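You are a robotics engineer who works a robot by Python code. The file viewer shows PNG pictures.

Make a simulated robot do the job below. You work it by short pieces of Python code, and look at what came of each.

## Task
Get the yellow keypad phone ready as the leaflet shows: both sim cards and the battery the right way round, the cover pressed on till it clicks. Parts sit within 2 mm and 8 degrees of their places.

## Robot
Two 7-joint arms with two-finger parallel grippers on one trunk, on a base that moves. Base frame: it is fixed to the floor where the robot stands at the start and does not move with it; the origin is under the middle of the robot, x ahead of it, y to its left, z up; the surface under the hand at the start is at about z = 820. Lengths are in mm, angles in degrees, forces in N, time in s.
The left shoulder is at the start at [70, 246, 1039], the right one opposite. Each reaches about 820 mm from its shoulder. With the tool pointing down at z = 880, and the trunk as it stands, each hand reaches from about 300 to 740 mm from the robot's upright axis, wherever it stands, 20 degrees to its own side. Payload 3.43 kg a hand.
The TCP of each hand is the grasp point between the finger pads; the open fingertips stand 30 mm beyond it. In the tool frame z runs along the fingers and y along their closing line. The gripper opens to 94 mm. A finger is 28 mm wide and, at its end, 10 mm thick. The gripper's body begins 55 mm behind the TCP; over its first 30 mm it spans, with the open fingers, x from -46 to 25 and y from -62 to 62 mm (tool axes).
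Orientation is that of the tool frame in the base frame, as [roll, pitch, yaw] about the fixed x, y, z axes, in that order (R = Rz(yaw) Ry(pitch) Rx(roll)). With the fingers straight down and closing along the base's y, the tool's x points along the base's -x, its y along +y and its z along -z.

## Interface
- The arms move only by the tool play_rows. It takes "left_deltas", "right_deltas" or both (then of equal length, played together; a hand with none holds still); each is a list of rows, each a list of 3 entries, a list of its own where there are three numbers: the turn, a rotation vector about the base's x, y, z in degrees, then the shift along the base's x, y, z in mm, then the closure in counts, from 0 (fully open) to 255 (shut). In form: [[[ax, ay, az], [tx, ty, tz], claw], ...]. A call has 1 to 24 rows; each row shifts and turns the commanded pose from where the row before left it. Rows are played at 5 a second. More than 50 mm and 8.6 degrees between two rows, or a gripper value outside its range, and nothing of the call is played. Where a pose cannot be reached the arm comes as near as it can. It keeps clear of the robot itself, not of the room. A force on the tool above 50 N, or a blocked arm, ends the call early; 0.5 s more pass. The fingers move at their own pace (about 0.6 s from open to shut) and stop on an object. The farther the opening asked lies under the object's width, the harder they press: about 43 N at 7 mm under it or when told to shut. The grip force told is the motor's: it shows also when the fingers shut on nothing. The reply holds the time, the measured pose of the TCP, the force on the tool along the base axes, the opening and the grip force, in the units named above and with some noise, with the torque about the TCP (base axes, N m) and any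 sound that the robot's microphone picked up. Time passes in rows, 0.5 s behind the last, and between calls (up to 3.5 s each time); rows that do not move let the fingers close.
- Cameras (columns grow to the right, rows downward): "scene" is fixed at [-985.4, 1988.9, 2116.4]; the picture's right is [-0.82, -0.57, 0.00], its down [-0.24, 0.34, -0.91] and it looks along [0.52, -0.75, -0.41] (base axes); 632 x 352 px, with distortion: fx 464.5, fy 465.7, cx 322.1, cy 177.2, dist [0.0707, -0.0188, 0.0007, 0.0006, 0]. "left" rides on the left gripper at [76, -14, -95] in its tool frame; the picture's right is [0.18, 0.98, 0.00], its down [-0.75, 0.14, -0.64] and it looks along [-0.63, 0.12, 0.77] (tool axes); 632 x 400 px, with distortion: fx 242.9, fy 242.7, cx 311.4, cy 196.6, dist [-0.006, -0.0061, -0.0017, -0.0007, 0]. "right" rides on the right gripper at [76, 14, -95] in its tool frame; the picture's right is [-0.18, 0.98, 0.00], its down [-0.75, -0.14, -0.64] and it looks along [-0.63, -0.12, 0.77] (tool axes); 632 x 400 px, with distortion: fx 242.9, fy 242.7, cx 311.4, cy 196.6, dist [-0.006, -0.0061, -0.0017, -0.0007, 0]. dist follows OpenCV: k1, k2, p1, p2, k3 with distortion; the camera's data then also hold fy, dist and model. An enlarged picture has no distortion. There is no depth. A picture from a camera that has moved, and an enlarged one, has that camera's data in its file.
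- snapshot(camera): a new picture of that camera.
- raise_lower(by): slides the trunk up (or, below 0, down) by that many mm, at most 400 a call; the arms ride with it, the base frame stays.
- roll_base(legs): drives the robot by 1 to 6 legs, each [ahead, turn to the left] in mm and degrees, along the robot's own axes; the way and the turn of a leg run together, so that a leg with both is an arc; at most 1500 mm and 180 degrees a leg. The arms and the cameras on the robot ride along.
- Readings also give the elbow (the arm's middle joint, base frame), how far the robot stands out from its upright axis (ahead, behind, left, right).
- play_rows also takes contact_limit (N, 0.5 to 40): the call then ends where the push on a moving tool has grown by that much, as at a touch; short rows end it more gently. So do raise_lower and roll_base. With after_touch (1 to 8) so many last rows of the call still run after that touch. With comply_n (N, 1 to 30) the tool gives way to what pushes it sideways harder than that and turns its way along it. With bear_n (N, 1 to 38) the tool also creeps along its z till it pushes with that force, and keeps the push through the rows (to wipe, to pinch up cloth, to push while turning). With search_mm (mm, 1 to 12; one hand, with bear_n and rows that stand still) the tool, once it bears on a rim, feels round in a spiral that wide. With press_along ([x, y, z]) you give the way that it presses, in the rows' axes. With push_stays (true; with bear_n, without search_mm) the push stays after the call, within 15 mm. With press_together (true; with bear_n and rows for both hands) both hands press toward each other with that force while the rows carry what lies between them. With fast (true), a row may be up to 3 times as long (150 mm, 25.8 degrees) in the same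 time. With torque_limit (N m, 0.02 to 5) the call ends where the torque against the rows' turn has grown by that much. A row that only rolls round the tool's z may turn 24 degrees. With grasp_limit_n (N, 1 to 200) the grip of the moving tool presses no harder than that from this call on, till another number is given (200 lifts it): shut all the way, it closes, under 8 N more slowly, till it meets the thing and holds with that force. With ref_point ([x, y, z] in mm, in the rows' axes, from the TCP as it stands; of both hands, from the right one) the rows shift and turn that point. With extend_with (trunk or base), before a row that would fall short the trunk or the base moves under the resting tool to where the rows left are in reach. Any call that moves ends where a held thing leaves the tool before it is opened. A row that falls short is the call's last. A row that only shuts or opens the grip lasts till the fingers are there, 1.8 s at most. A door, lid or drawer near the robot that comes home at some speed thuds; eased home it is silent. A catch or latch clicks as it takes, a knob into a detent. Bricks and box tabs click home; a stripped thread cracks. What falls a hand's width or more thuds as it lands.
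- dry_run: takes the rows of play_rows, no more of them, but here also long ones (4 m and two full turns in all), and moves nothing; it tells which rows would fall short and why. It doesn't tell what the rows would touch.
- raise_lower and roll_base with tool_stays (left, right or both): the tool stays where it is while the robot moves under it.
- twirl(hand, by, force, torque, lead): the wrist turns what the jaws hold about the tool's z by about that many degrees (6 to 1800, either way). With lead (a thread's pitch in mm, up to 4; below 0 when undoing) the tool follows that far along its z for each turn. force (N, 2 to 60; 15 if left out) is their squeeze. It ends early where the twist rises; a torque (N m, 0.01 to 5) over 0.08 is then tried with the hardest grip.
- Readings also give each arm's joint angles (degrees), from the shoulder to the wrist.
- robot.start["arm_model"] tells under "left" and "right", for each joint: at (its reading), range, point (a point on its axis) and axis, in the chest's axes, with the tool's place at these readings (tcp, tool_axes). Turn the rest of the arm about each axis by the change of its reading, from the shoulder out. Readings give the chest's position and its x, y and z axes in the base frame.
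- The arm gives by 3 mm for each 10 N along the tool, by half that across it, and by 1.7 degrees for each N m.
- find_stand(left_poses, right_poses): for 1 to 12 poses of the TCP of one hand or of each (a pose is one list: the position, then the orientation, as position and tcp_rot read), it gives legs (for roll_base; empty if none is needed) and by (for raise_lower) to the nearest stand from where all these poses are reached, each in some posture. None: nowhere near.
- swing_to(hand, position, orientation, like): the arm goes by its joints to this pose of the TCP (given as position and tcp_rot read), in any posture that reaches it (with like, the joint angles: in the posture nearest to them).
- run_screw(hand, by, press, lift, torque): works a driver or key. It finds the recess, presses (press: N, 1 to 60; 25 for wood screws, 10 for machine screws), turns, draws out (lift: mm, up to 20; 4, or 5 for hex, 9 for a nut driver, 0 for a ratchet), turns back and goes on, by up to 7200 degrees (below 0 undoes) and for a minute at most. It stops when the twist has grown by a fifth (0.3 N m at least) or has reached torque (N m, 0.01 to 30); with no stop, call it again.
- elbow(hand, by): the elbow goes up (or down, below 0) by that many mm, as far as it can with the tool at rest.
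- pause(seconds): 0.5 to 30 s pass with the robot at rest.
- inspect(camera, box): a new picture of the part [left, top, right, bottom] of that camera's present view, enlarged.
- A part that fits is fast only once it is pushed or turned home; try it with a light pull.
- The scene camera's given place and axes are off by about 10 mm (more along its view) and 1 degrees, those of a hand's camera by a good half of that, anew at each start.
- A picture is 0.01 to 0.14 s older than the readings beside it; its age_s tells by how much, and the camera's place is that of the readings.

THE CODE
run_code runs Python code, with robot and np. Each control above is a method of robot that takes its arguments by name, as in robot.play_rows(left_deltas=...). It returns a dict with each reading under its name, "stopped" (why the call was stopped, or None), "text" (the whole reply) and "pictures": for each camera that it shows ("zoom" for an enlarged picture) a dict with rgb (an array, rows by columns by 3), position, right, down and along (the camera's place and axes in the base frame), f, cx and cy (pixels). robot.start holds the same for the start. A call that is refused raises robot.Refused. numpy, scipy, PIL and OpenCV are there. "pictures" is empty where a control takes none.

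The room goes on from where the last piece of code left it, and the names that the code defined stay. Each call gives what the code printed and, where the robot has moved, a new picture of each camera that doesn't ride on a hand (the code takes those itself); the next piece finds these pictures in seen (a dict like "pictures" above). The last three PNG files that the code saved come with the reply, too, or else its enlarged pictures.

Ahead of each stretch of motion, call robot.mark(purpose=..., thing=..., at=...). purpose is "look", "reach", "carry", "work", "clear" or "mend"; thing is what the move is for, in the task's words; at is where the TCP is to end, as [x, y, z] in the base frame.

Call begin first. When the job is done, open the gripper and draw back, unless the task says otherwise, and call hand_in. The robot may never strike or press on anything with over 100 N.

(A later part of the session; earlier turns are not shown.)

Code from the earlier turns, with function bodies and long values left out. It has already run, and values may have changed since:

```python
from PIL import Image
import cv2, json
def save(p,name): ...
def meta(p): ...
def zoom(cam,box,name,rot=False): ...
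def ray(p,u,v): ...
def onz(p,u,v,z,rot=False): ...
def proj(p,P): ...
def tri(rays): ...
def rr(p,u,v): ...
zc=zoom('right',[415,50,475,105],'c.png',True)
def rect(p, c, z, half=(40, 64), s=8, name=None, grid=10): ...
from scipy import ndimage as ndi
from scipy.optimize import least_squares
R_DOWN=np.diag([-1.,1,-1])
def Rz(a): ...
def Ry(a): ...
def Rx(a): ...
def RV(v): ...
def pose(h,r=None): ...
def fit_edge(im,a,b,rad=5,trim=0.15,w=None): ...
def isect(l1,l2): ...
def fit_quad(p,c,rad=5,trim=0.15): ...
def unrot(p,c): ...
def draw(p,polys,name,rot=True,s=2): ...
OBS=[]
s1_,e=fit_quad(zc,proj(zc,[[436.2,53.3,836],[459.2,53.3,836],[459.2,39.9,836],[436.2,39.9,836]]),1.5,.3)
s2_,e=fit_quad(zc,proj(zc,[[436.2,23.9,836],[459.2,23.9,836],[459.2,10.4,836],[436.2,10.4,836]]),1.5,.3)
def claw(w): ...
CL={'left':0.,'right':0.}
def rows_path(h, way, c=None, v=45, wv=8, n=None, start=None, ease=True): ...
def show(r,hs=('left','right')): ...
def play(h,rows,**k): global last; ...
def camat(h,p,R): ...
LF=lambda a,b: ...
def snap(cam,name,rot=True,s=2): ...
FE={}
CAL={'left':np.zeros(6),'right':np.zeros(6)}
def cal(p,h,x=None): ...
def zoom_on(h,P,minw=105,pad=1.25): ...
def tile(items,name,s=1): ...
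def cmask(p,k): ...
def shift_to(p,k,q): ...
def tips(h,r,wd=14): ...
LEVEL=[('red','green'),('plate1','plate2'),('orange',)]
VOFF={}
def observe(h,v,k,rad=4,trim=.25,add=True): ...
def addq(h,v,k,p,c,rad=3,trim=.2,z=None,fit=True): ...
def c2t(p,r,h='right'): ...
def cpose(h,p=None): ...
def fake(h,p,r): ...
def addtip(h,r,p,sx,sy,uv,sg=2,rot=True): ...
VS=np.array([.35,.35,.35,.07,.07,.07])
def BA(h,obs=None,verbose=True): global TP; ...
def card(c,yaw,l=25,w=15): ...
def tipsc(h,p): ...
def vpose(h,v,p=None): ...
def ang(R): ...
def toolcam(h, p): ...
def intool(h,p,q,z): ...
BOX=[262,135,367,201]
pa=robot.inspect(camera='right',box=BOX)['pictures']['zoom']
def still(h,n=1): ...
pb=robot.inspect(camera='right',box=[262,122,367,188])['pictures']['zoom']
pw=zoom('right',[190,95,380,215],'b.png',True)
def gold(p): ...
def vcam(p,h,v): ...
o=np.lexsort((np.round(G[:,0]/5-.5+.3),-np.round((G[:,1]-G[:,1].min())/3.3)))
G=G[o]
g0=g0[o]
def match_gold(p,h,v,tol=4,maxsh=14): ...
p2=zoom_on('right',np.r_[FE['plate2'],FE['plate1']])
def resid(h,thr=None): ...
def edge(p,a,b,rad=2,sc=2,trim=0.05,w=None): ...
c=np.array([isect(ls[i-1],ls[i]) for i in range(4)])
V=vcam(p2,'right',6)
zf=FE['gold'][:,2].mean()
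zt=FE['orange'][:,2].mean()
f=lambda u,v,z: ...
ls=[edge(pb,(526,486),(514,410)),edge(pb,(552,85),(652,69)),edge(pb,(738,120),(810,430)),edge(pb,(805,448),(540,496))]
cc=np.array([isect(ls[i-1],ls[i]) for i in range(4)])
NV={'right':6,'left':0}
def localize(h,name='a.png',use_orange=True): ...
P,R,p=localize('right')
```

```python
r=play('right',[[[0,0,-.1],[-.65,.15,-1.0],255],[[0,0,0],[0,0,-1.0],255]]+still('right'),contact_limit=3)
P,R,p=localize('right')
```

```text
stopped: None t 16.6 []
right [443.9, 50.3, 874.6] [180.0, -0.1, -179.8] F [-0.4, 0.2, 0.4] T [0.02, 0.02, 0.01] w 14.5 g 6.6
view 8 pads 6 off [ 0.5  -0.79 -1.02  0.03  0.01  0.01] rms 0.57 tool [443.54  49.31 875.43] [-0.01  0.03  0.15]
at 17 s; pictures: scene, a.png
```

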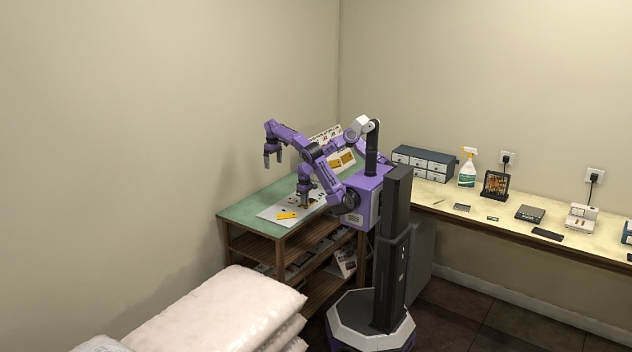

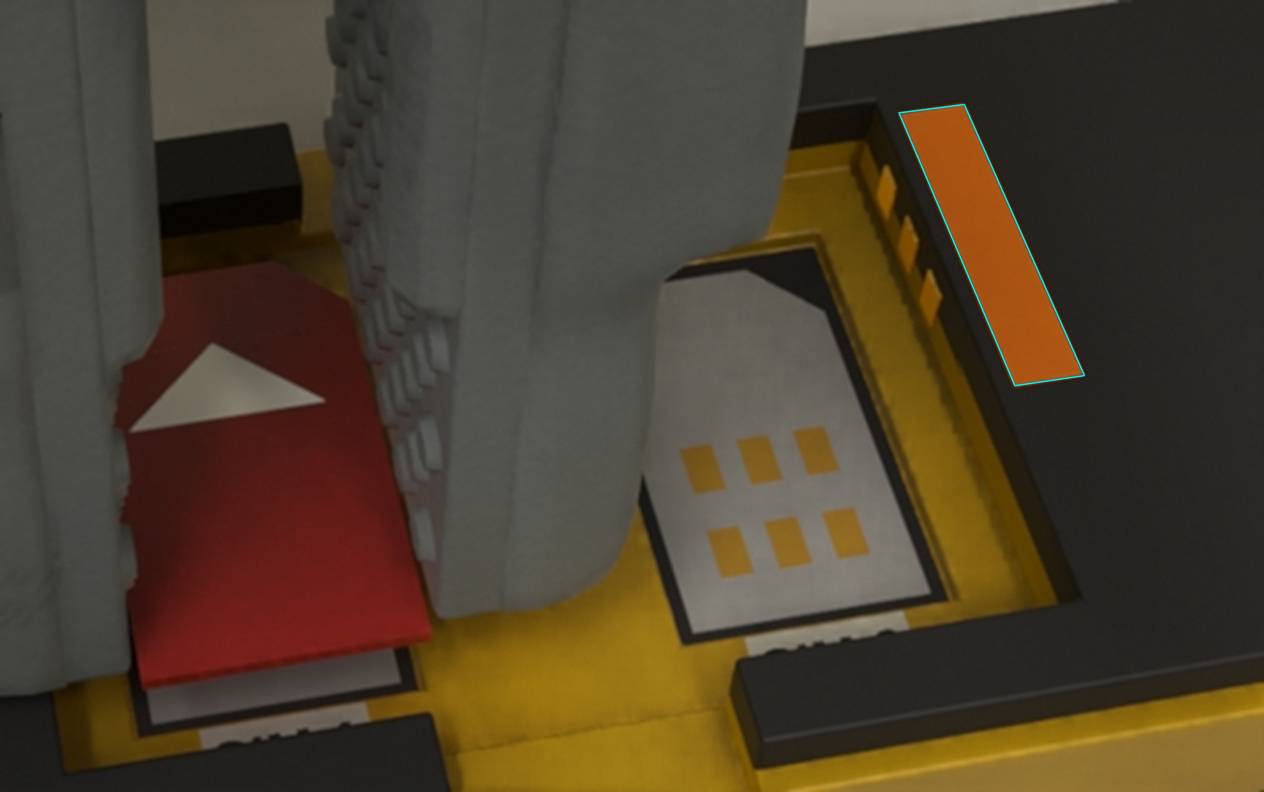

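```python
r=play('right',[[[0,0,0],[.95,.15,.15],255]]+still('right'))
P,R,p=localize('right',None)
```

```text
stopped: None t 17.3 []
right [443.2, 49.7, 875.8] [180.0, -0.1, -179.8] F [-0.1, 0.1, 0.4] T [-0.02, 0.02, 0.04] w 14.5 g 6.5
view 9 pads 6 off [-0.42  0.03  0.91  0.02  0.   -0.03] rms 0.52 tool [444.63  49.97 875.59] [-0.04 -0.05  0.12]
at 17 s; pictures: scene, 130_zoom.png
```

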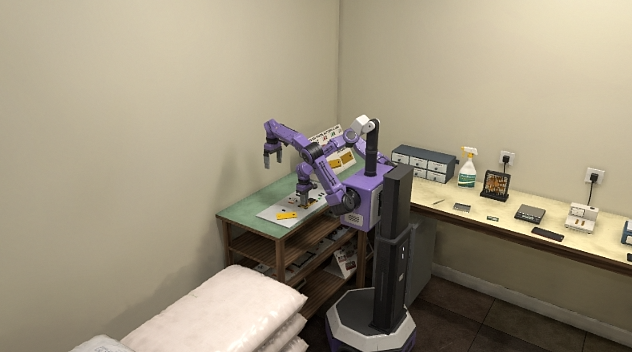

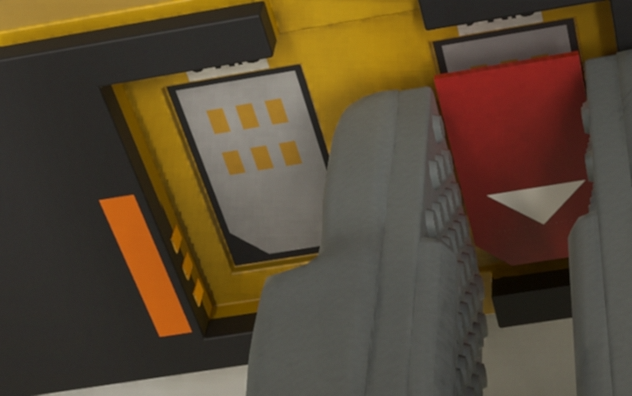

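```python
r=play('right',[[[0,0,0],[.08,-.35,0],255]]+still('right'))
P,R,p=localize('right',None)
```

```text
stopped: None t 18.2 []
right [445.4, 49.7, 877.6] [180.0, -0.1, -179.8] F [-0.2, -0.9, -0.5] T [-0.03, -0.01, -0.04] w 14.5 g 6.3
view 10 pads 6 off [ 0.05  0.56  0.18 -0.01  0.02 -0.04] rms 0.40 tool [445.64  49.3  876.2 ] [0.05 0.08 0.12]
at 18 s; pictures: scene, 134_zoom.png
```

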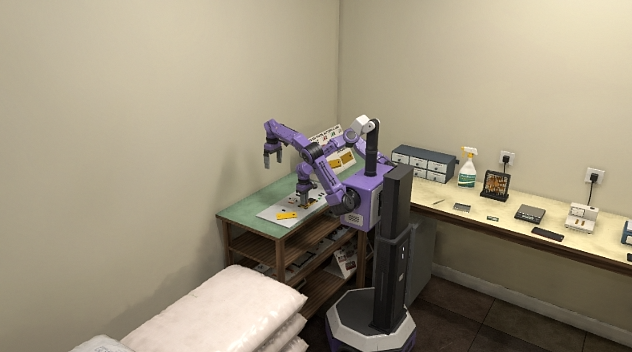

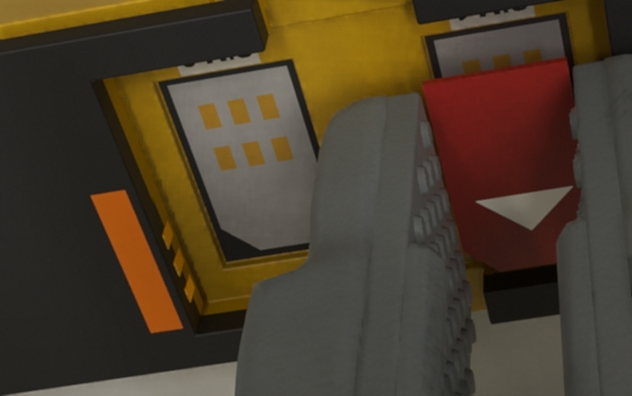

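```python
r=play('right',[[[0,0,0],[-.55,.15,-.25],255]]+still('right'))
P,R,p=localize('right',None)
```

```text
stopped: None t 18.6 []
right [445.4, 49.8, 877.7] [180.0, -0.1, -179.8] F [-0.9, -0.3, -1.0] T [-0.02, 0.03, -0.01] w 14.5 g 6.7
view 11 pads 6 off [ 0.27  0.93 -0.17 -0.01  0.02 -0.04] rms 0.46 tool [445.76  49.52 876.82] [0.06 0.07 0.12]
at 19 s; pictures: scene, 138_zoom.png
```

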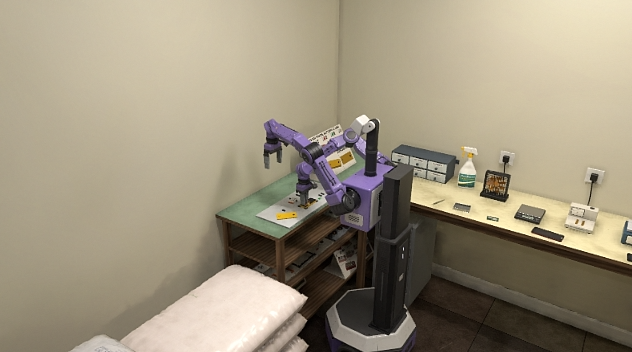

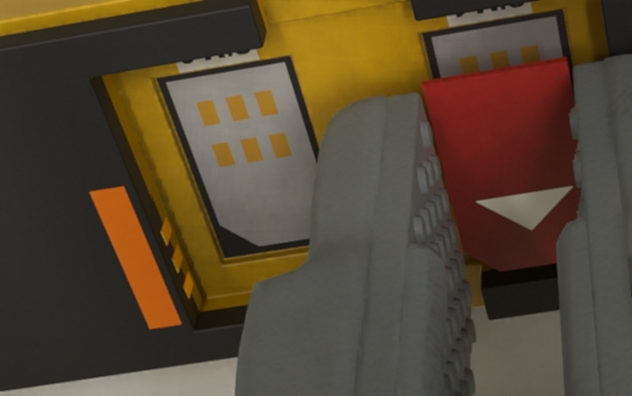

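```python
for i in range(2):
    last=robot.pause(seconds=0.6);show(last,('right',))
    P,R,p=localize('right',None)
```

```text
stopped: None t 19.2 []
right [445.3, 49.8, 877.7] [180.0, -0.1, -179.8] F [0.2, -0.2, -0.8] T [0.01, -0.01, 0.01] w 14.5 g 7.0
view 12 pads 6 off [ 0.2   0.94 -0.22 -0.01  0.02 -0.04] rms 0.46 tool [445.72  49.54 876.76] [0.05 0.07 0.12]
stopped: None t 19.8 []
right [445.3, 49.8, 877.6] [180.0, -0.1, -179.8] F [0.0, 0.0, -0.5] T [0.01, 0.0, 0.01] w 14.5 g 7.0
view 13 pads 6 off [ 0.19  0.95 -0.22 -0.01  0.02 -0.04] rms 0.47 tool [445.72  49.53 876.77] [0.05 0.08 0.12]
at 20 s; pictures: scene, 142_zoom.png, 145_zoom.png
```

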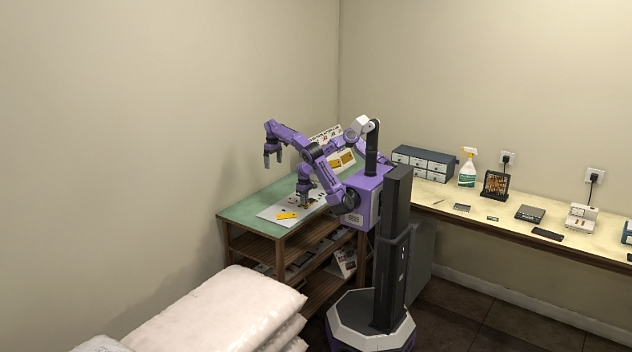

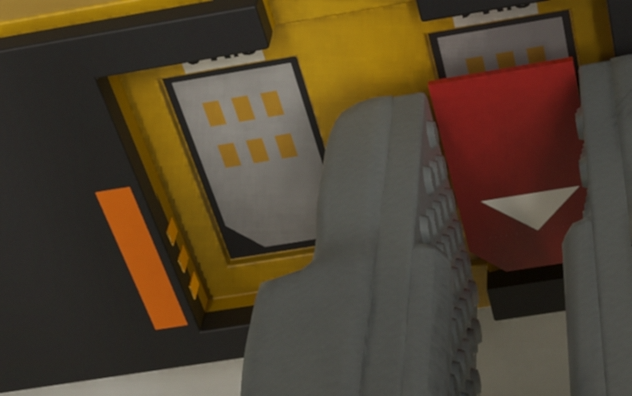

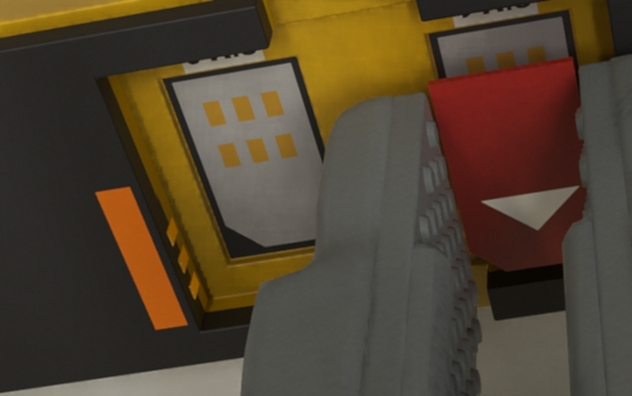

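```python
r=play('right',[[[0,0,0],[-.4,0,-.4],255],[[0,0,0],[-.35,0,-.3],255]]+still('right',2))
P,R,p=localize('right',None)
```

```text
stopped: None t 20.7 []
right [444.3, 49.9, 875.6] [180.0, -0.1, -179.8] F [0.1, 0.0, 0.2] T [-0.01, -0.02, -0.02] w 14.5 g 6.9
view 14 pads 6 off [ 0.31  1.49 -0.3  -0.02  0.    0.01] rms 0.58 tool [444.97  49.04 875.63] [0.04 0.04 0.19]
at 21 s; pictures: scene, 149_zoom.png
```

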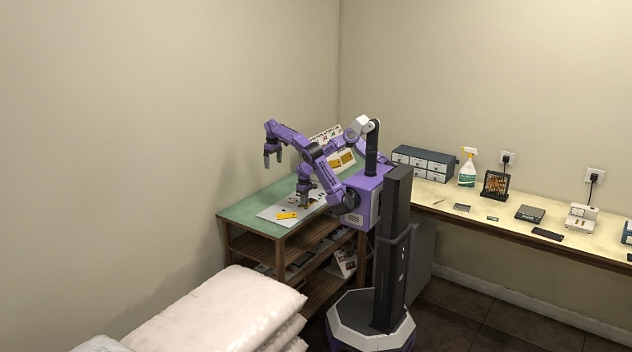

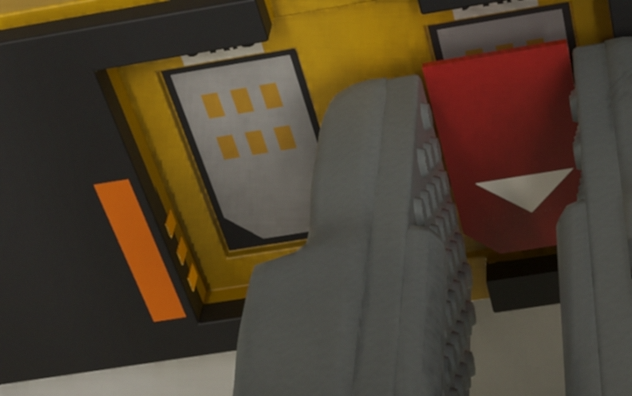

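```python
robot.mark(purpose='clear',thing='red sim card',at=[445,49.5,875.6])
cw=int(claw(22))
r=play('right',[[[0,0,0],[0,0,0],cw]]*3)
pb=robot.inspect(camera='right',box=[262,122,367,188])['pictures']['zoom'];tile([(pb,[])],'a.png',2)
```

```text
stopped: None t 21.7 []
right [444.4, 49.9, 875.5] [180.0, -0.1, -179.8] F [0.6, -0.6, -0.1] T [-0.03, 0.01, 0.0] w 22.5 g 0.1
at 22 s; pictures: scene, a.png
```

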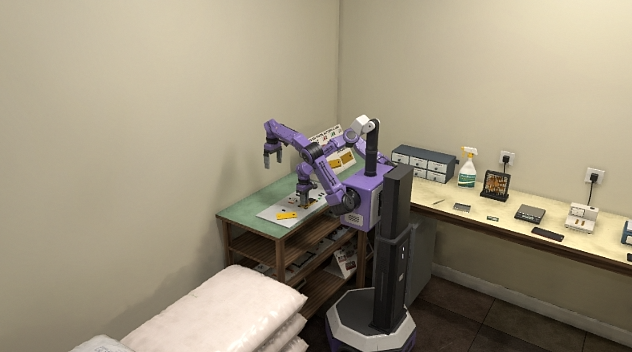

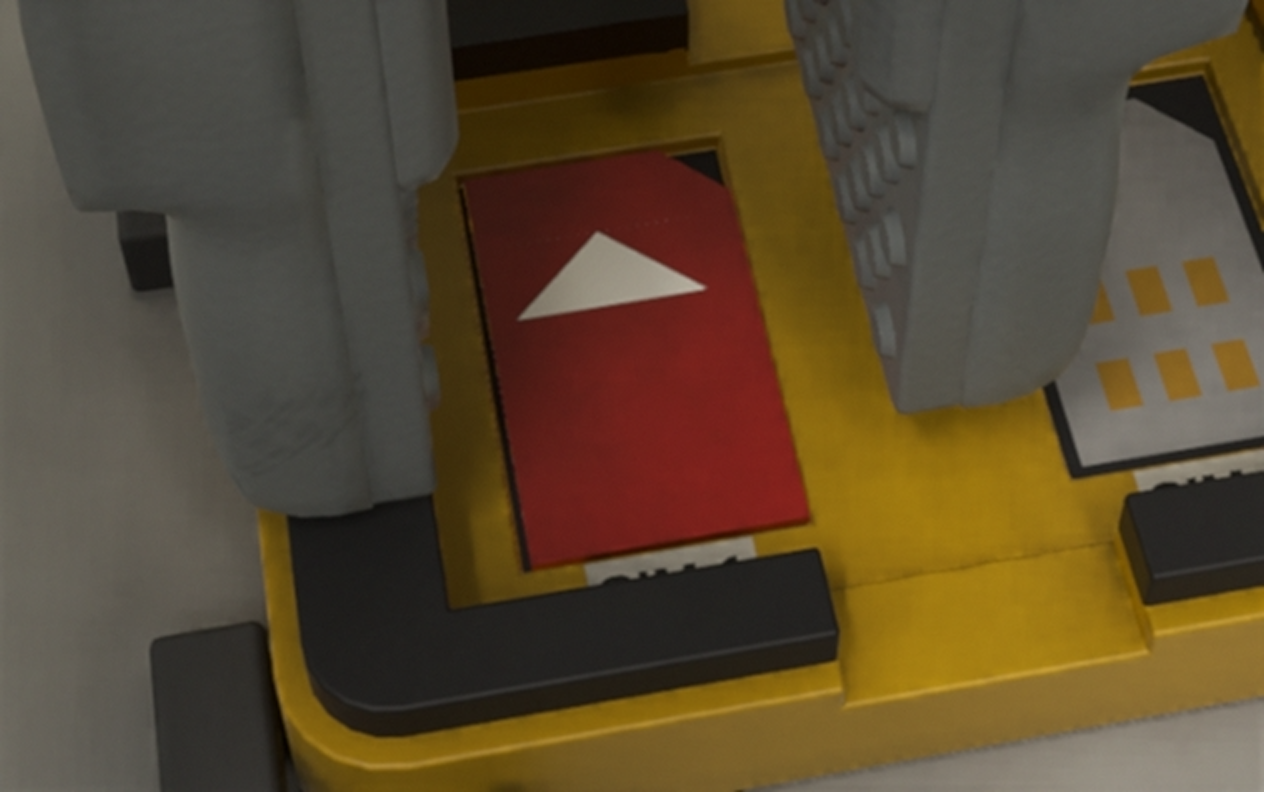

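```python
P,R,p=localize('right',None);v=NV['right']
c,e=fit_quad(pb,unrot(pb,np.array([(532,569),(464,184),(714,145),(810,521)])/2),2,.25)
Q=np.array([onz(vcam(pb,'right',v),*q,838.55) for q in c]);print(Q,Q.mean(0),e)
d=np.roll(Q,-1,0)-Q;print(np.degrees(np.arctan2(d[:,1],d[:,0])),np.linalg.norm(d,axis=1))
t,e=fit_quad(pb,unrot(pb,np.array([(516,320),(597,231),(707,287)])/2),2,.15)
T=np.array([onz(vcam(pb,'right',v),*q,838.55) for q in t]);print(T,np.degrees(np.arctan2(*(T[2]-T[0])[[1,0]])))
im=np.asarray(pb['rgb'])[::-1,::-1].astype(np.uint8)[55:305,215:425];im=cv2.resize(im,None,fx=4,fy=4,interpolation=cv2.INTER_CUBIC);Image.fromarray(np.clip(im*1.5,0,255).astype(np.uint8)).save('a.png')
```

```text
view 15 pads 5 off [ 0.36  1.41 -0.27 -0.02  0.01  0.01] rms 0.58 tool [445.12  49.1  875.44] [0.04 0.05 0.19]
[[430.    56.72 838.55]
 [455.48  56.94 838.55]
 [455.52  41.52 838.55]
 [430.    41.49 838.55]] [442.75  49.17 838.55] [np.float64(0.12), np.float64(0.05), np.float64(0.2), np.float64(0.06)]
[   0.49  -89.86 -179.94   89.99] [25.48 15.42 25.52 15.23]
[[445.48  55.28 838.55]
 [450.58  49.78 838.55]
 [445.55  44.15 838.55]] -89.63419451493137
at 22 s; pictures: a.png
```

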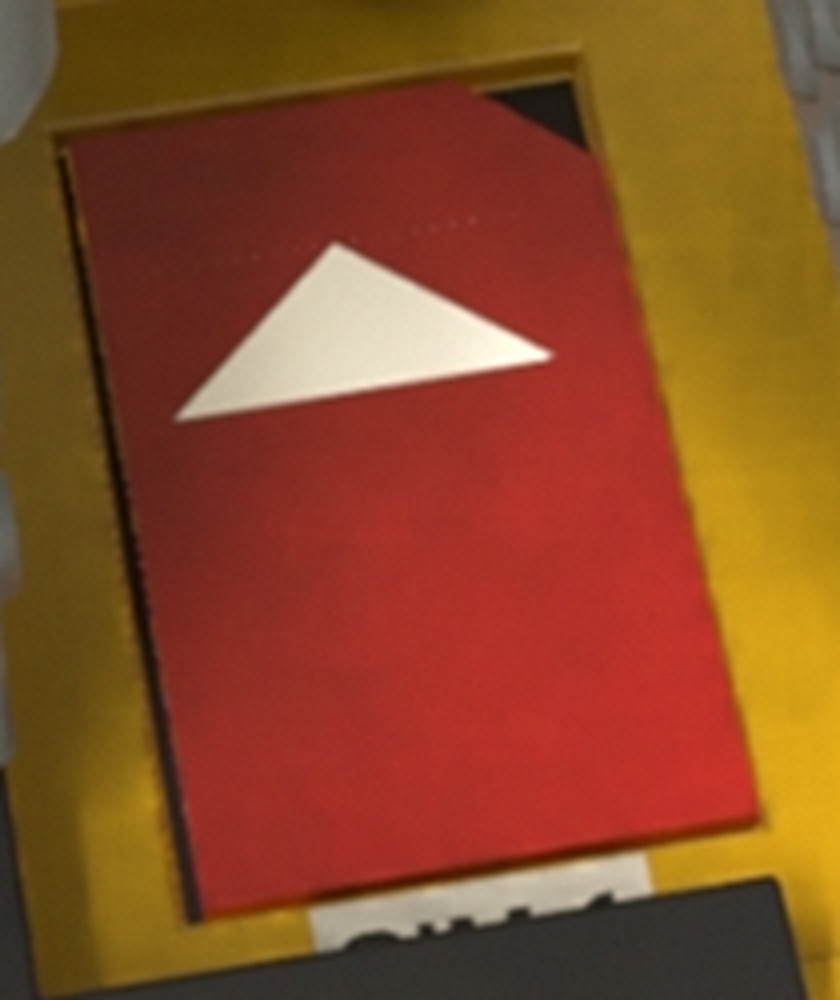

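```python
FE['redtri']=T;OBS.append(('right',v,'redtri',pb,t))
yw=-83.4;u=Rz(yw)@[1,0,0];tgt=FE['green'].mean(0)+2.0*u;tgt[2]=871
robot.mark(purpose='reach',thing='green sim card',at=[tgt[0],tgt[1],861.7])
rows=rows_path('right',[(P+[0,-3,16],Rz(-4)@R_DOWN),([432,-50,892],Rz(-62)@R_DOWN),(tgt,Rz(yw)@R_DOWN)],v=25,wv=8,start=(P,R))+still('right')
print(len(rows),robot.dry_run(right_deltas=rows)['text'])
r=play('right',rows);print(tgt,cpose('right')[0],ang(cpose('right')[1]))
NV['right']+=1;v=NV['right']
p=zoom_on('right',FE['green'],120);tile([(p,[proj(cal(p,'right'),t) for t in tipsc('right',p)+[FE['green']]])],'b.png',2)
zoom('scene',[296,192,320,208],'a.png');
```

```text
17 every row is in reach
stopped: None t 25.5 []
right [426.0, -84.3, 870.7] [-179.7, 0.0, 96.3] F [0.6, 2.0, 0.7] T [-0.02, 0.0, 0.0] w 22.5 g 0.1
[427.19 -84.76 871.  ] [427.08 -84.27 869.18] [ -0.32  -0.   -83.64]
at 26 s; pictures: scene, b.png, a.png
```

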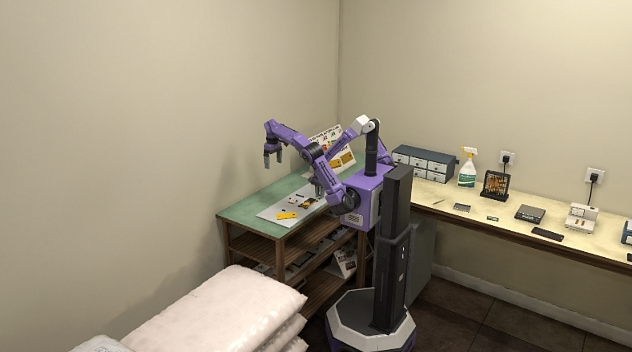

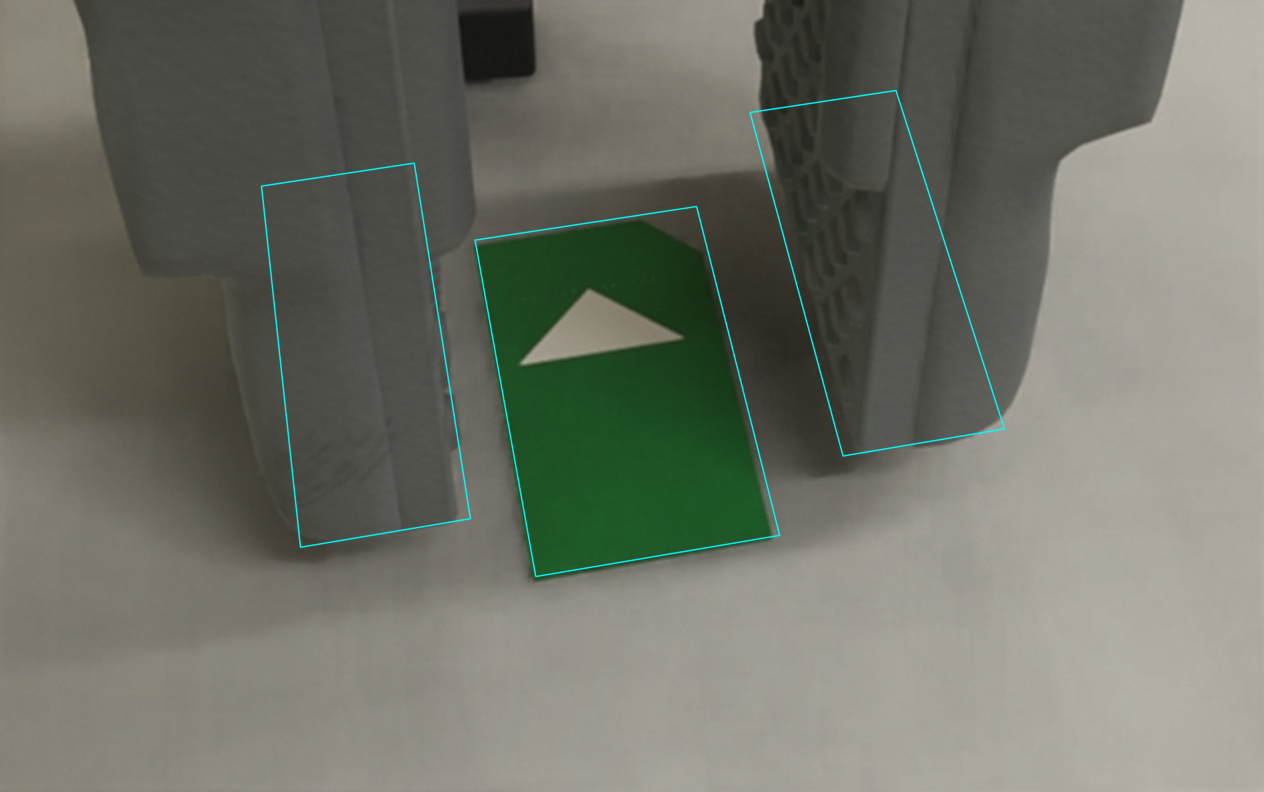

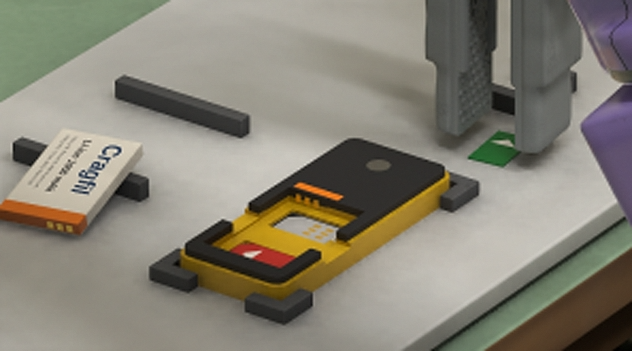

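```python
c,e=fit_quad(p,proj(cal(p,'right'),FE['green']),5,.25);OBS.append(('right',v,'green',p,c));print(intool('right',p,c,cpose('right')[0][2]-832.5))
cw=int(CL['right'])
rows=[[[.3,0,.2],[0.1,-0.4,-4],cw],[[0,0,0],[0,0,-2.3],cw]]+[[[0,0,0],[0,0,-0.4],cw]]*14
r=play('right',rows,contact_limit=2.5);print(cpose('right')[0],ang(cpose('right')[1]))
pa2=robot.inspect(camera='right',box=BOX)['pictures']['zoom'];tile([(pa,[]),(pa2,[])],'a.png')
c,e=fit_quad(pa2,proj(cal(pa2,'right'),FE['green']),10,.25);Q=intool('right',pa2,c,29.2);print(Q,np.linalg.norm(Q-np.roll(Q,-1,0),axis=1))
```

```text
[[ 14.54   8.    36.68]
 [-10.79   8.02  36.68]
 [-10.8   -6.89  36.68]
 [ 14.45  -6.91  36.68]]
stopped: stopped in row 14 (right hand): the force on the tool changed by as much as was asked; the commanded pose now lies on the row's line, as far along as the tool got t 28.7 []
right [426.3, -84.8, 862.5] [-179.8, 0.0, 96.4] F [-0.2, 0.5, -0.4] T [0.02, 0.01, -0.02] w 22.5 g 0.1
[425.68 -84.07 861.97] [ -0.19  -0.01 -83.57]
[[ 14.34   8.03  29.2 ]
 [-11.13   8.37  29.2 ]
 [-11.11  -7.29  29.2 ]
 [ 14.29  -7.29  29.2 ]] [25.47 15.67 25.4  15.33]
at 29 s; pictures: scene, a.png
```

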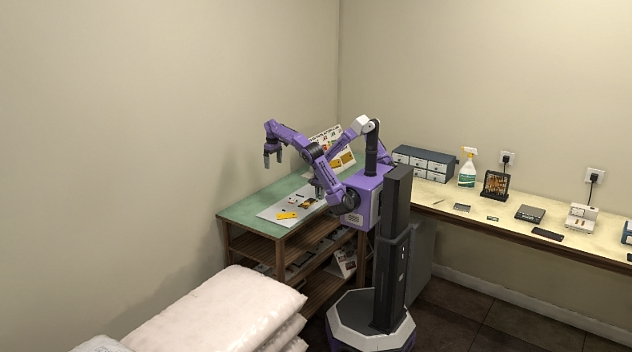

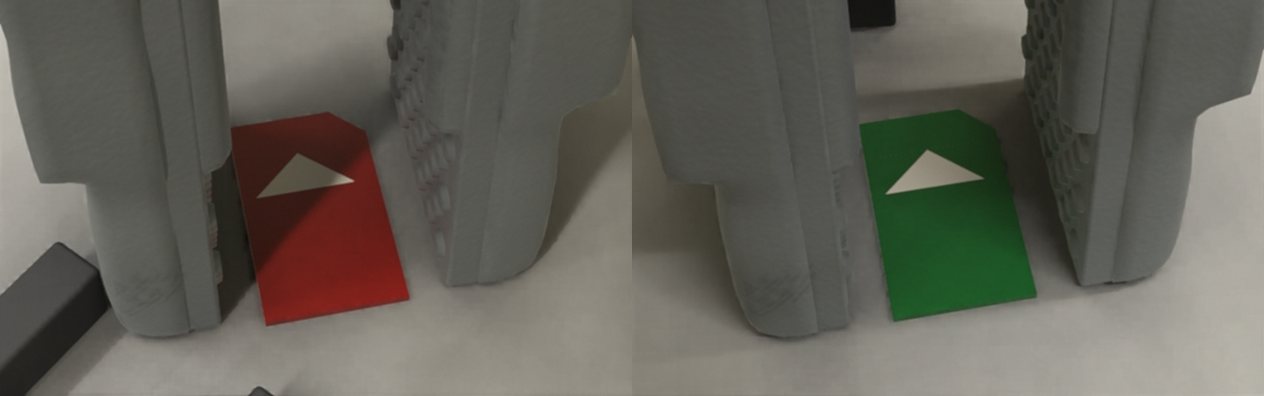

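```python
for i in range(3):
    r=play('right',[[[0,0,0],[0,0,-0.4],cw]]+still('right',3));print(r['right_mean force'])
    if r['right_mean force'][2]>0.45: break
r=play('right',[[[0,0,0],[0,0,0],255]]*3,grasp_limit_n=5);print(r['right_mean force'])
pb=robot.inspect(camera='right',box=BOX)['pictures']['zoom'];tile([(pa2,[]),(pb,[])],'a.png')
```

```text
stopped: None t 29.6 []
right [426.3, -84.8, 862.4] [-179.8, 0.0, 96.4] F [0.0, -0.1, 2.7] T [0.01, -0.02, 0.0] w 22.5 g 0.0
[-0.59, -0.31, 2.42]
stopped: None t 31.0 []
right [426.7, -84.9, 862.5] [-179.8, -0.3, 96.4] F [-0.8, 0.0, 2.9] T [-0.03, -0.03, -0.01] w 14.8 g 4.5
[-0.16, -0.21, 2.73]
at 31 s; pictures: scene, a.png
```

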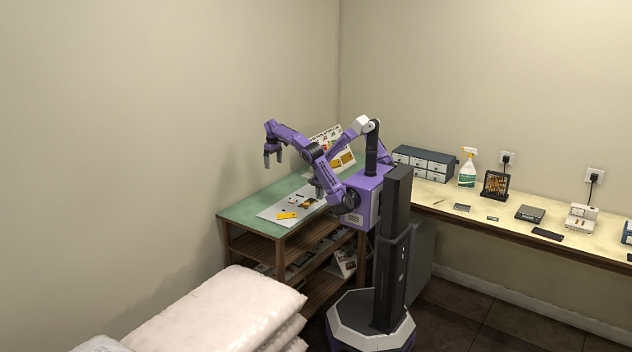

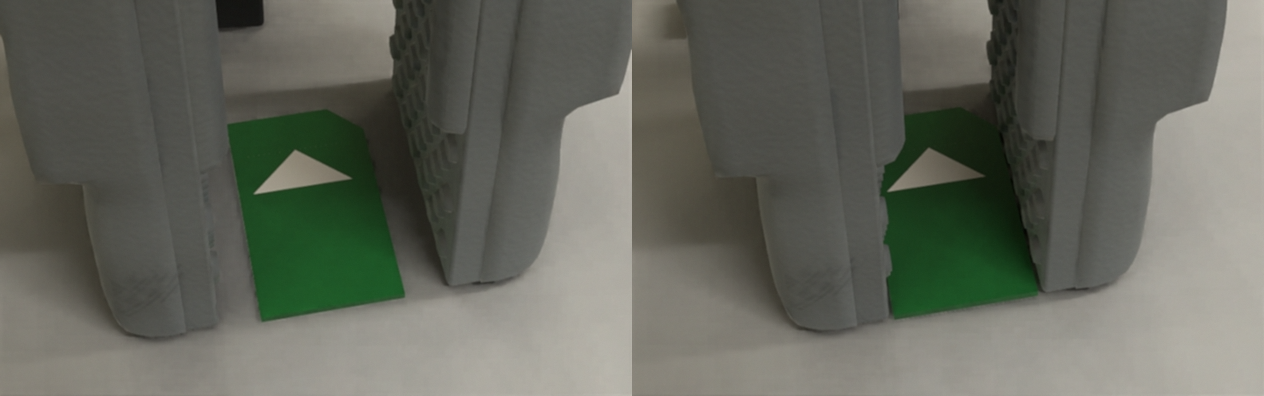

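```python
robot.mark(purpose='carry',thing='green sim card',at=[444.2,19.6,875.6])
P,R=cpose('right');P=(P+pose('right')[0])/2
rows=rows_path('right',[(P+[0,0,20],R),([436,-25,897],Rz(-30)@R_DOWN),([444.2,19.6,883],Rz(0)@R_DOWN)],v=22,wv=7.5,start=(P,R))+still('right')
r=play('right',rows);print(cpose('right')[0],ang(cpose('right')[1]))
BOX2=[262,120,382,196]
pb=robot.inspect(camera='right',box=BOX2)['pictures']['zoom'];tile([(pb,[proj(cal(pb,'right'),FE[k]) for k in('plate2','redtri','orange')])],'a.png',2)
```

```text
stopped: None t 35.0 []
right [443.8, 19.9, 882.0] [179.9, 0.3, -179.9] F [0.4, 0.4, -0.6] T [0.02, -0.01, 0.02] w 14.8 g 4.9
[444.7   19.03 881.53] [ 0.08 -0.34  0.14]
at 35 s; pictures: scene, a.png
```

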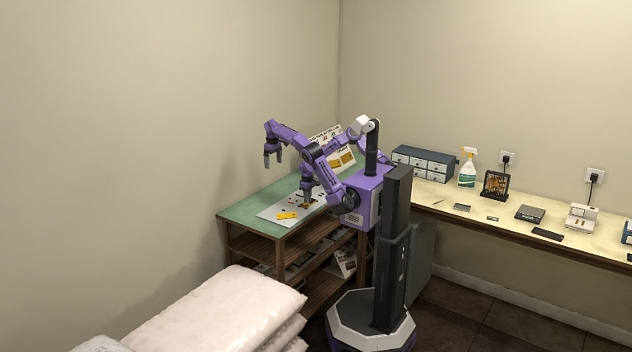

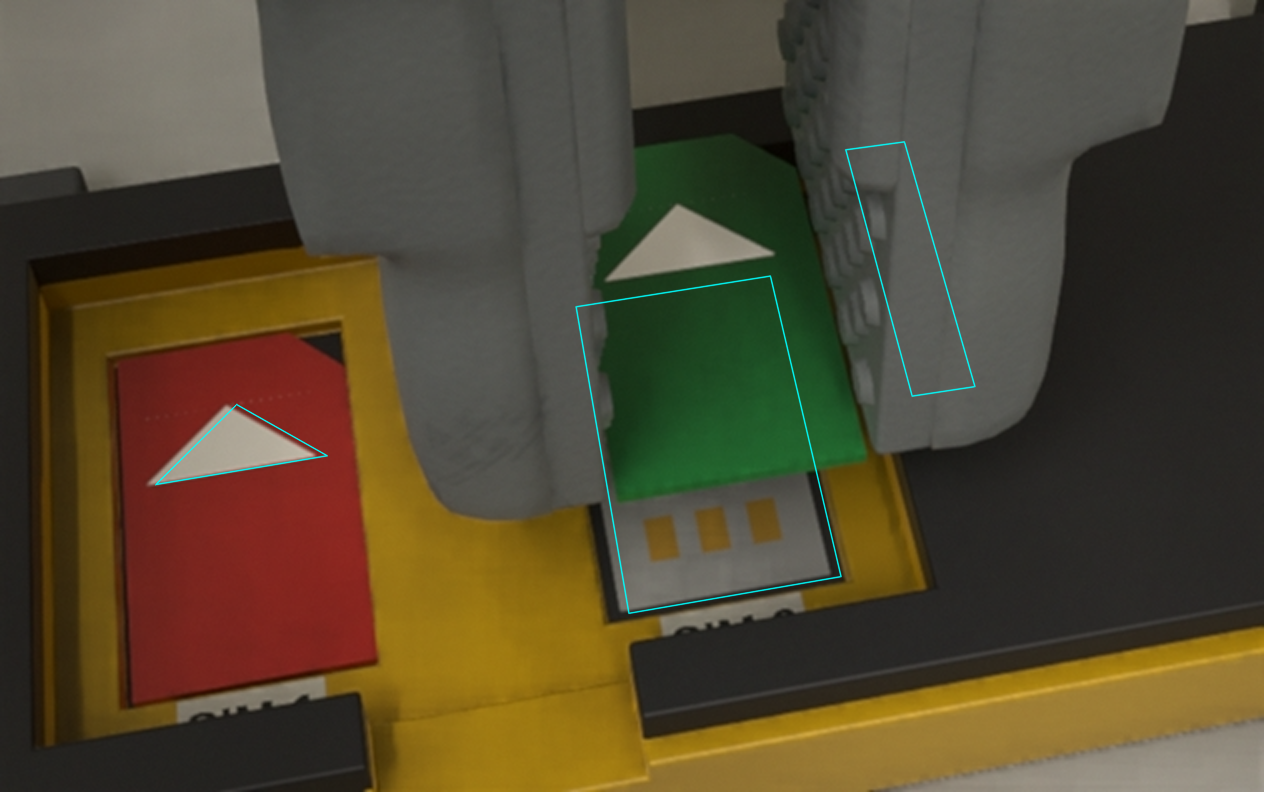

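```python
def circle_px(p,cam,C,r=4.5,N=None,rad=2.0):
    im=np.asarray(p['rgb']).astype(float).sum(2);C=np.array(C,float);B=np.eye(3) if N is None else N
    for it in range(3):
        th=np.linspace(0,2*np.pi,72,endpoint=False);rs=np.arange(r-rad,r+rad,0.02)
        Pl=np.stack([np.cos(th)[:,None]*rs,np.sin(th)[:,None]*rs,0*th[:,None]*rs],-1)
        q=proj(cam,C+Pl.reshape(-1,3)@B.T).reshape(72,-1,2);v=ndi.map_coordinates(im,[q[...,1],q[...,0]],order=1,mode='nearest')
        g=np.abs(ndi.gaussian_filter1d(v,8,axis=1,order=1));E=Pl[np.arange(72),g.argmax(1)][:,:2]
        s=least_squares(lambda x:np.linalg.norm(E-x[:2],axis=1)-x[2],[0,0,r],loss='cauchy',f_scale=.1).x;C=C+B@[s[0],s[1],0];r=s[2];rad=max(.6,rad/2)
    return proj(cam,C),C,r
C0=onz(vcam(pw,'right',6),558,132,845.3,True)
for v_,pp in[(6,pw)]+[(o_[1],o_[3]) for o_ in OBS if o_[2]=='orange' and o_[1] in(0,1,3,4)]:
    q,C,rr_=circle_px(pp,vcam(pp,'right',v_),C0);print(v_,C,rr_);OBS.append(('right',v_,'dot',pp,q))
    if v_==6: FE['dot']=C[None];C0=C
LEVEL[2]=('orange','dot')
def solve_view(h,v,ob):
    def res(x):
        e=np.concatenate([(proj(cal(o[3],h,CAL[h]+x),FE[o[2]])-o[4]).ravel()/(0.25 if o[2]=='dot' else 0.5) for o in ob]);return np.r_[x/VS,e[~np.isnan(e)]]
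    s=least_squares(res,np.zeros(6),loss='soft_l1');VOFF[h,v]=s.x;return s
def seg(p,cam,A,B,rad=2,w=None):
    q=proj(cam,[A,B]);return fit_edge(np.asarray(p['rgb']).astype(float),q[0],q[1],rad,0,w)
def localize2(name=None):
    h='right';NV[h]+=1;v=NV[h];pd=zoom_on(h,FE['dot']);p=robot.inspect(camera=h,box=BOX2)['pictures']['zoom']
    ob=[(h,v,'dot',pd,circle_px(pd,cal(pd,h),FE['dot'][0])[0])];solve_view(h,v,ob)
    ob.append((h,v,'redtri',p,fit_quad(p,proj(vcam(p,h,v),FE['redtri']),5,.2)[0]));solve_view(h,v,ob)
    V=vcam(p,h,v);F=FE['plate2'];ex=np.array([1,0,0]);ey=np.array([0,1,0])
    l0=seg(p,V,F[0]+.4*ex,F[0]+2.5*ex,1);l1=seg(p,V,F[3]+.4*ex,F[3]+2.5*ex,1);l2=seg(p,V,F[0]-ey,F[3]+ey,1)
    c=np.full((4,2),np.nan);c[0]=isect(l0,l2);c[3]=isect(l1,l2);ob.append((h,v,'plate2',p,c));s=solve_view(h,v,ob);OBS.extend(ob)
    P,R=vpose(h,v,p);print('view',v,'off',s.x,'res',s.fun[6:],'tool',P,ang(R))
    if name: tile([(p,[proj(vcam(p,h,v),FE[k]) for k in('plate2','redtri')])],name,2)
    return P,R,p
P,R,p=localize2('a.png')
ls=[edge(pb,(618,490),(609,440)),edge(pb,(642,148),(725,134)),edge(pb,(802,185),(860,440)),edge(pb,(855,462),(630,500))]
cc=np.array([isect(ls[i-1],ls[i]) for i in range(4)]);print(intool('right',pb,cc,29.2),intool('right',pb,cc,30))
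t,e=fit_quad(pb,unrot(pb,np.array([(604,281),(678,203),(776,254)])/2),2,.15);print(intool('right',pb,t,29.2))
t,e=fit_quad(p2,unrot(p2,np.array([(247,217),(332,126),(446,185)])/2),2,.15);print(intool('right',p2,t,29.2))
```

```text
6 [442.75 -25.29 845.3 ] 4.563215493207376
0 [442.8  -25.31 845.3 ] 4.531972387628714
1 [442.78 -25.35 845.3 ] 4.53296505882708
3 [442.81 -25.6  845.3 ] 4.514569310102962
4 [442.84 -25.45 845.3 ] 4.507401647622368
view 17 off [-0.57  0.02 -0.58  0.   -0.1   0.23] res [-0.66 -0.31 -1.08  0.37 -0.3  -0.64  0.69  0.09  1.35  0.39  1.22  0.42] tool [444.19  18.28 881.98] [ 0.15 -0.35 -0.1 ]
[[ 14.09   7.51  29.2 ]
 [-11.47   7.81  29.2 ]
 [-11.38  -7.95  29.2 ]
 [ 14.11  -7.61  29.2 ]] [[ 13.64   7.48  30.  ]
 [-12.07   7.77  30.  ]
 [-11.98  -8.09  30.  ]
 [ 13.66  -7.74  30.  ]]
[[-1.42  6.06 29.2 ]
 [-6.49  0.49 29.2 ]
 [-1.41 -5.1  29.2 ]]
[[-0.63  6.06 29.2 ]
 [-5.68  0.53 29.2 ]
 [-0.63 -5.04 29.2 ]]
at 35 s; pictures: a.png
```

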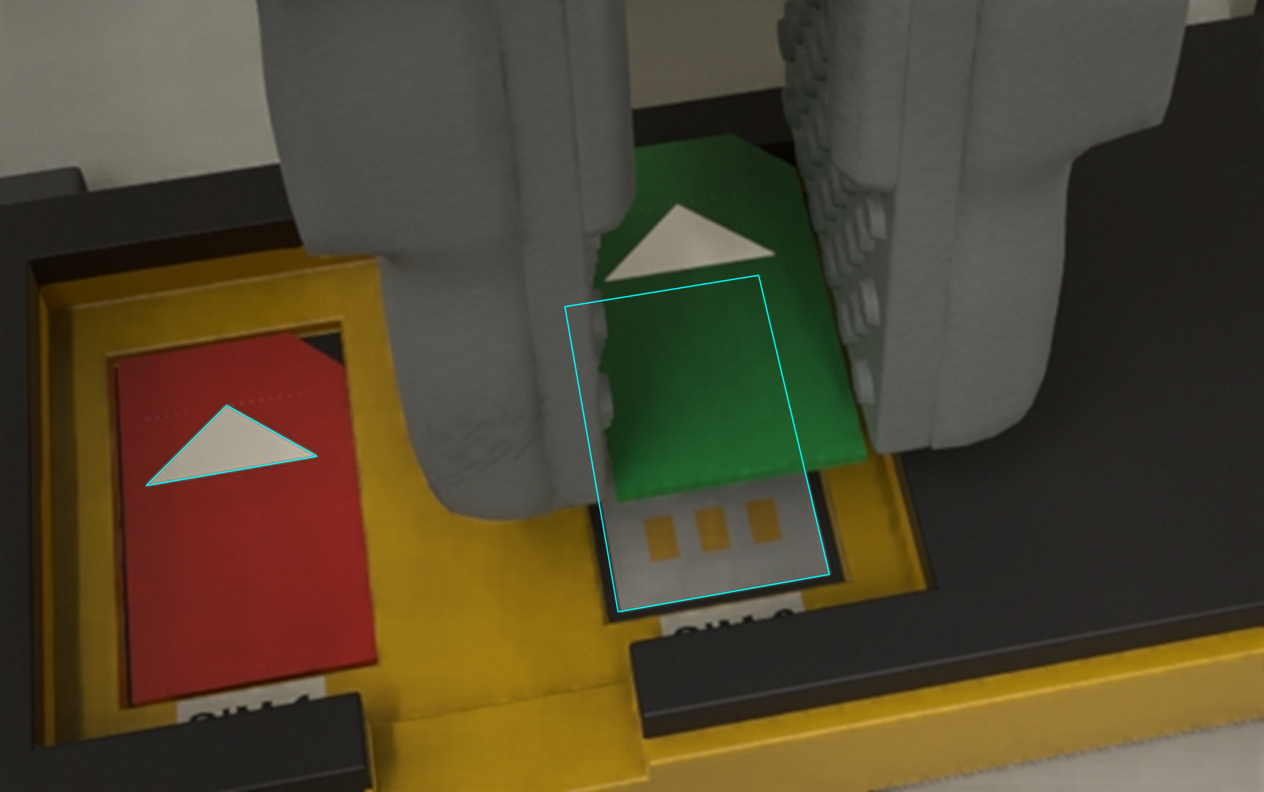

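```python
GT=np.array([442.85,19.62,845.8])
def cerr(P,R): return GT-(P+R@[1.13,0,30])
d=cerr(P,R);print(d)
r=play('right',[[[-.1,.3,.05],[d[0]+.15,d[1],d[2]*.6],255],[[0,0,0],[0,0,d[2]*.4],255]]+still('right',2),contact_limit=3)
P,R,p=localize2('a.png');print(cerr(P,R))
```

```text
[-0.4   1.26 -6.18]
stopped: None t 36.0 []
right [442.2, 21.3, 875.6] [-179.8, 0.0, -180.0] F [0.2, 0.1, 0.6] T [0.0, -0.01, 0.01] w 14.8 g 5.3
view 18 off [ 0.32  0.19 -0.81 -0.   -0.01  0.01] res [-0.4  -0.01 -0.9   0.07 -0.02 -0.57  0.42  0.01  0.79  0.08  0.64  0.39] tool [443.67  20.91 875.15] [-0.16  0.03  0.07]
[ 0.32 -1.2   0.65]
at 36 s; pictures: scene, a.png
```

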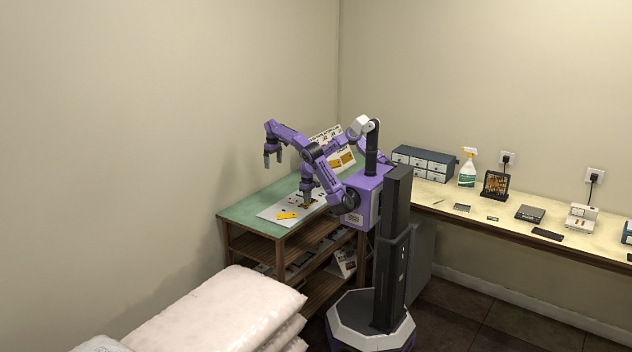

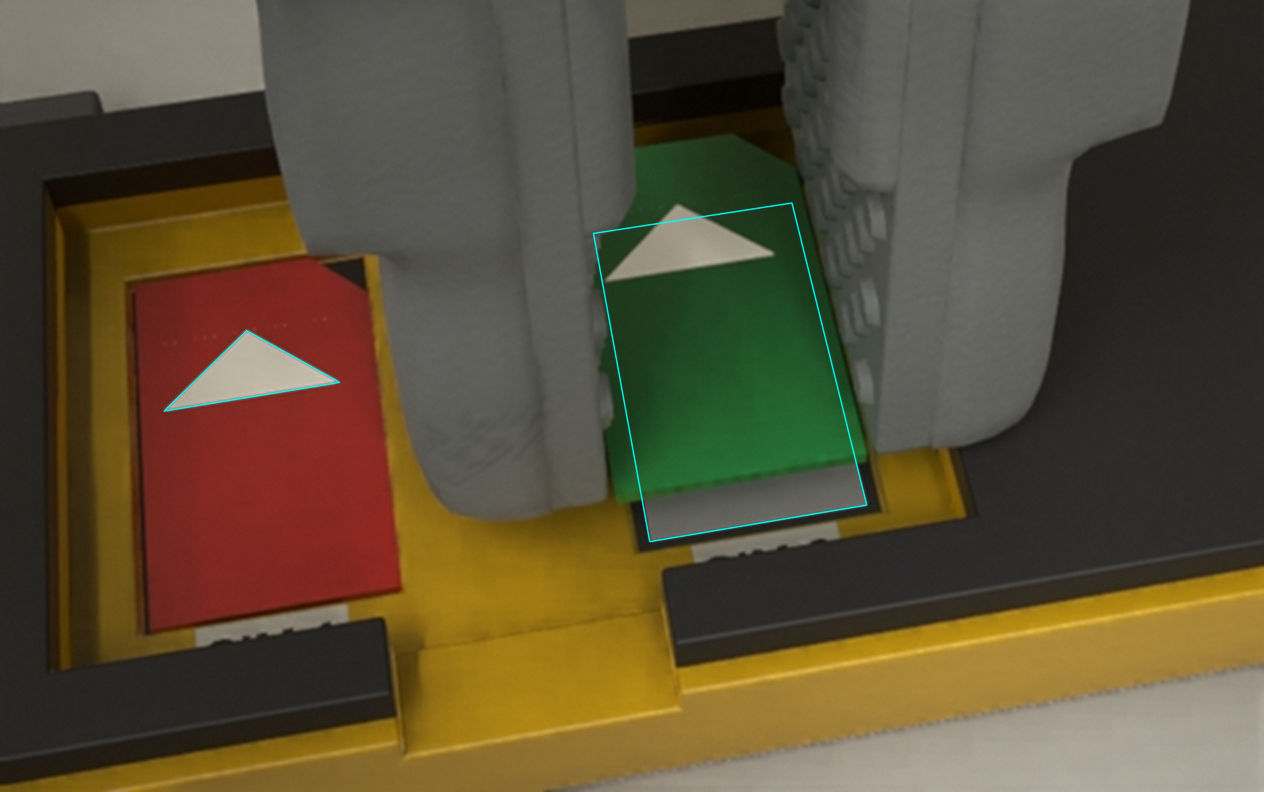

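```python
r=play('right',[[[0,0,0],[.2,-.85,.6],255]]+still('right',3))
P,R,p=localize2('a.png');print(cerr(P,R))
```

```text
stopped: None t 36.9 []
right [443.1, 20.3, 875.6] [-179.8, 0.1, -180.0] F [0.0, 0.2, -0.8] T [0.02, 0.06, -0.01] w 14.8 g 4.8
view 19 off [ 0.1  -0.37 -0.61  0.02 -0.03  0.1 ] res [-0.49 -0.24 -1.    0.29 -0.06 -0.42  0.46  0.06  0.9   0.16  0.89  0.37] tool [443.45  19.27 876.33] [-0.11  0.02  0.1 ]
[ 0.54  0.41 -0.53]
at 37 s; pictures: scene, a.png
```

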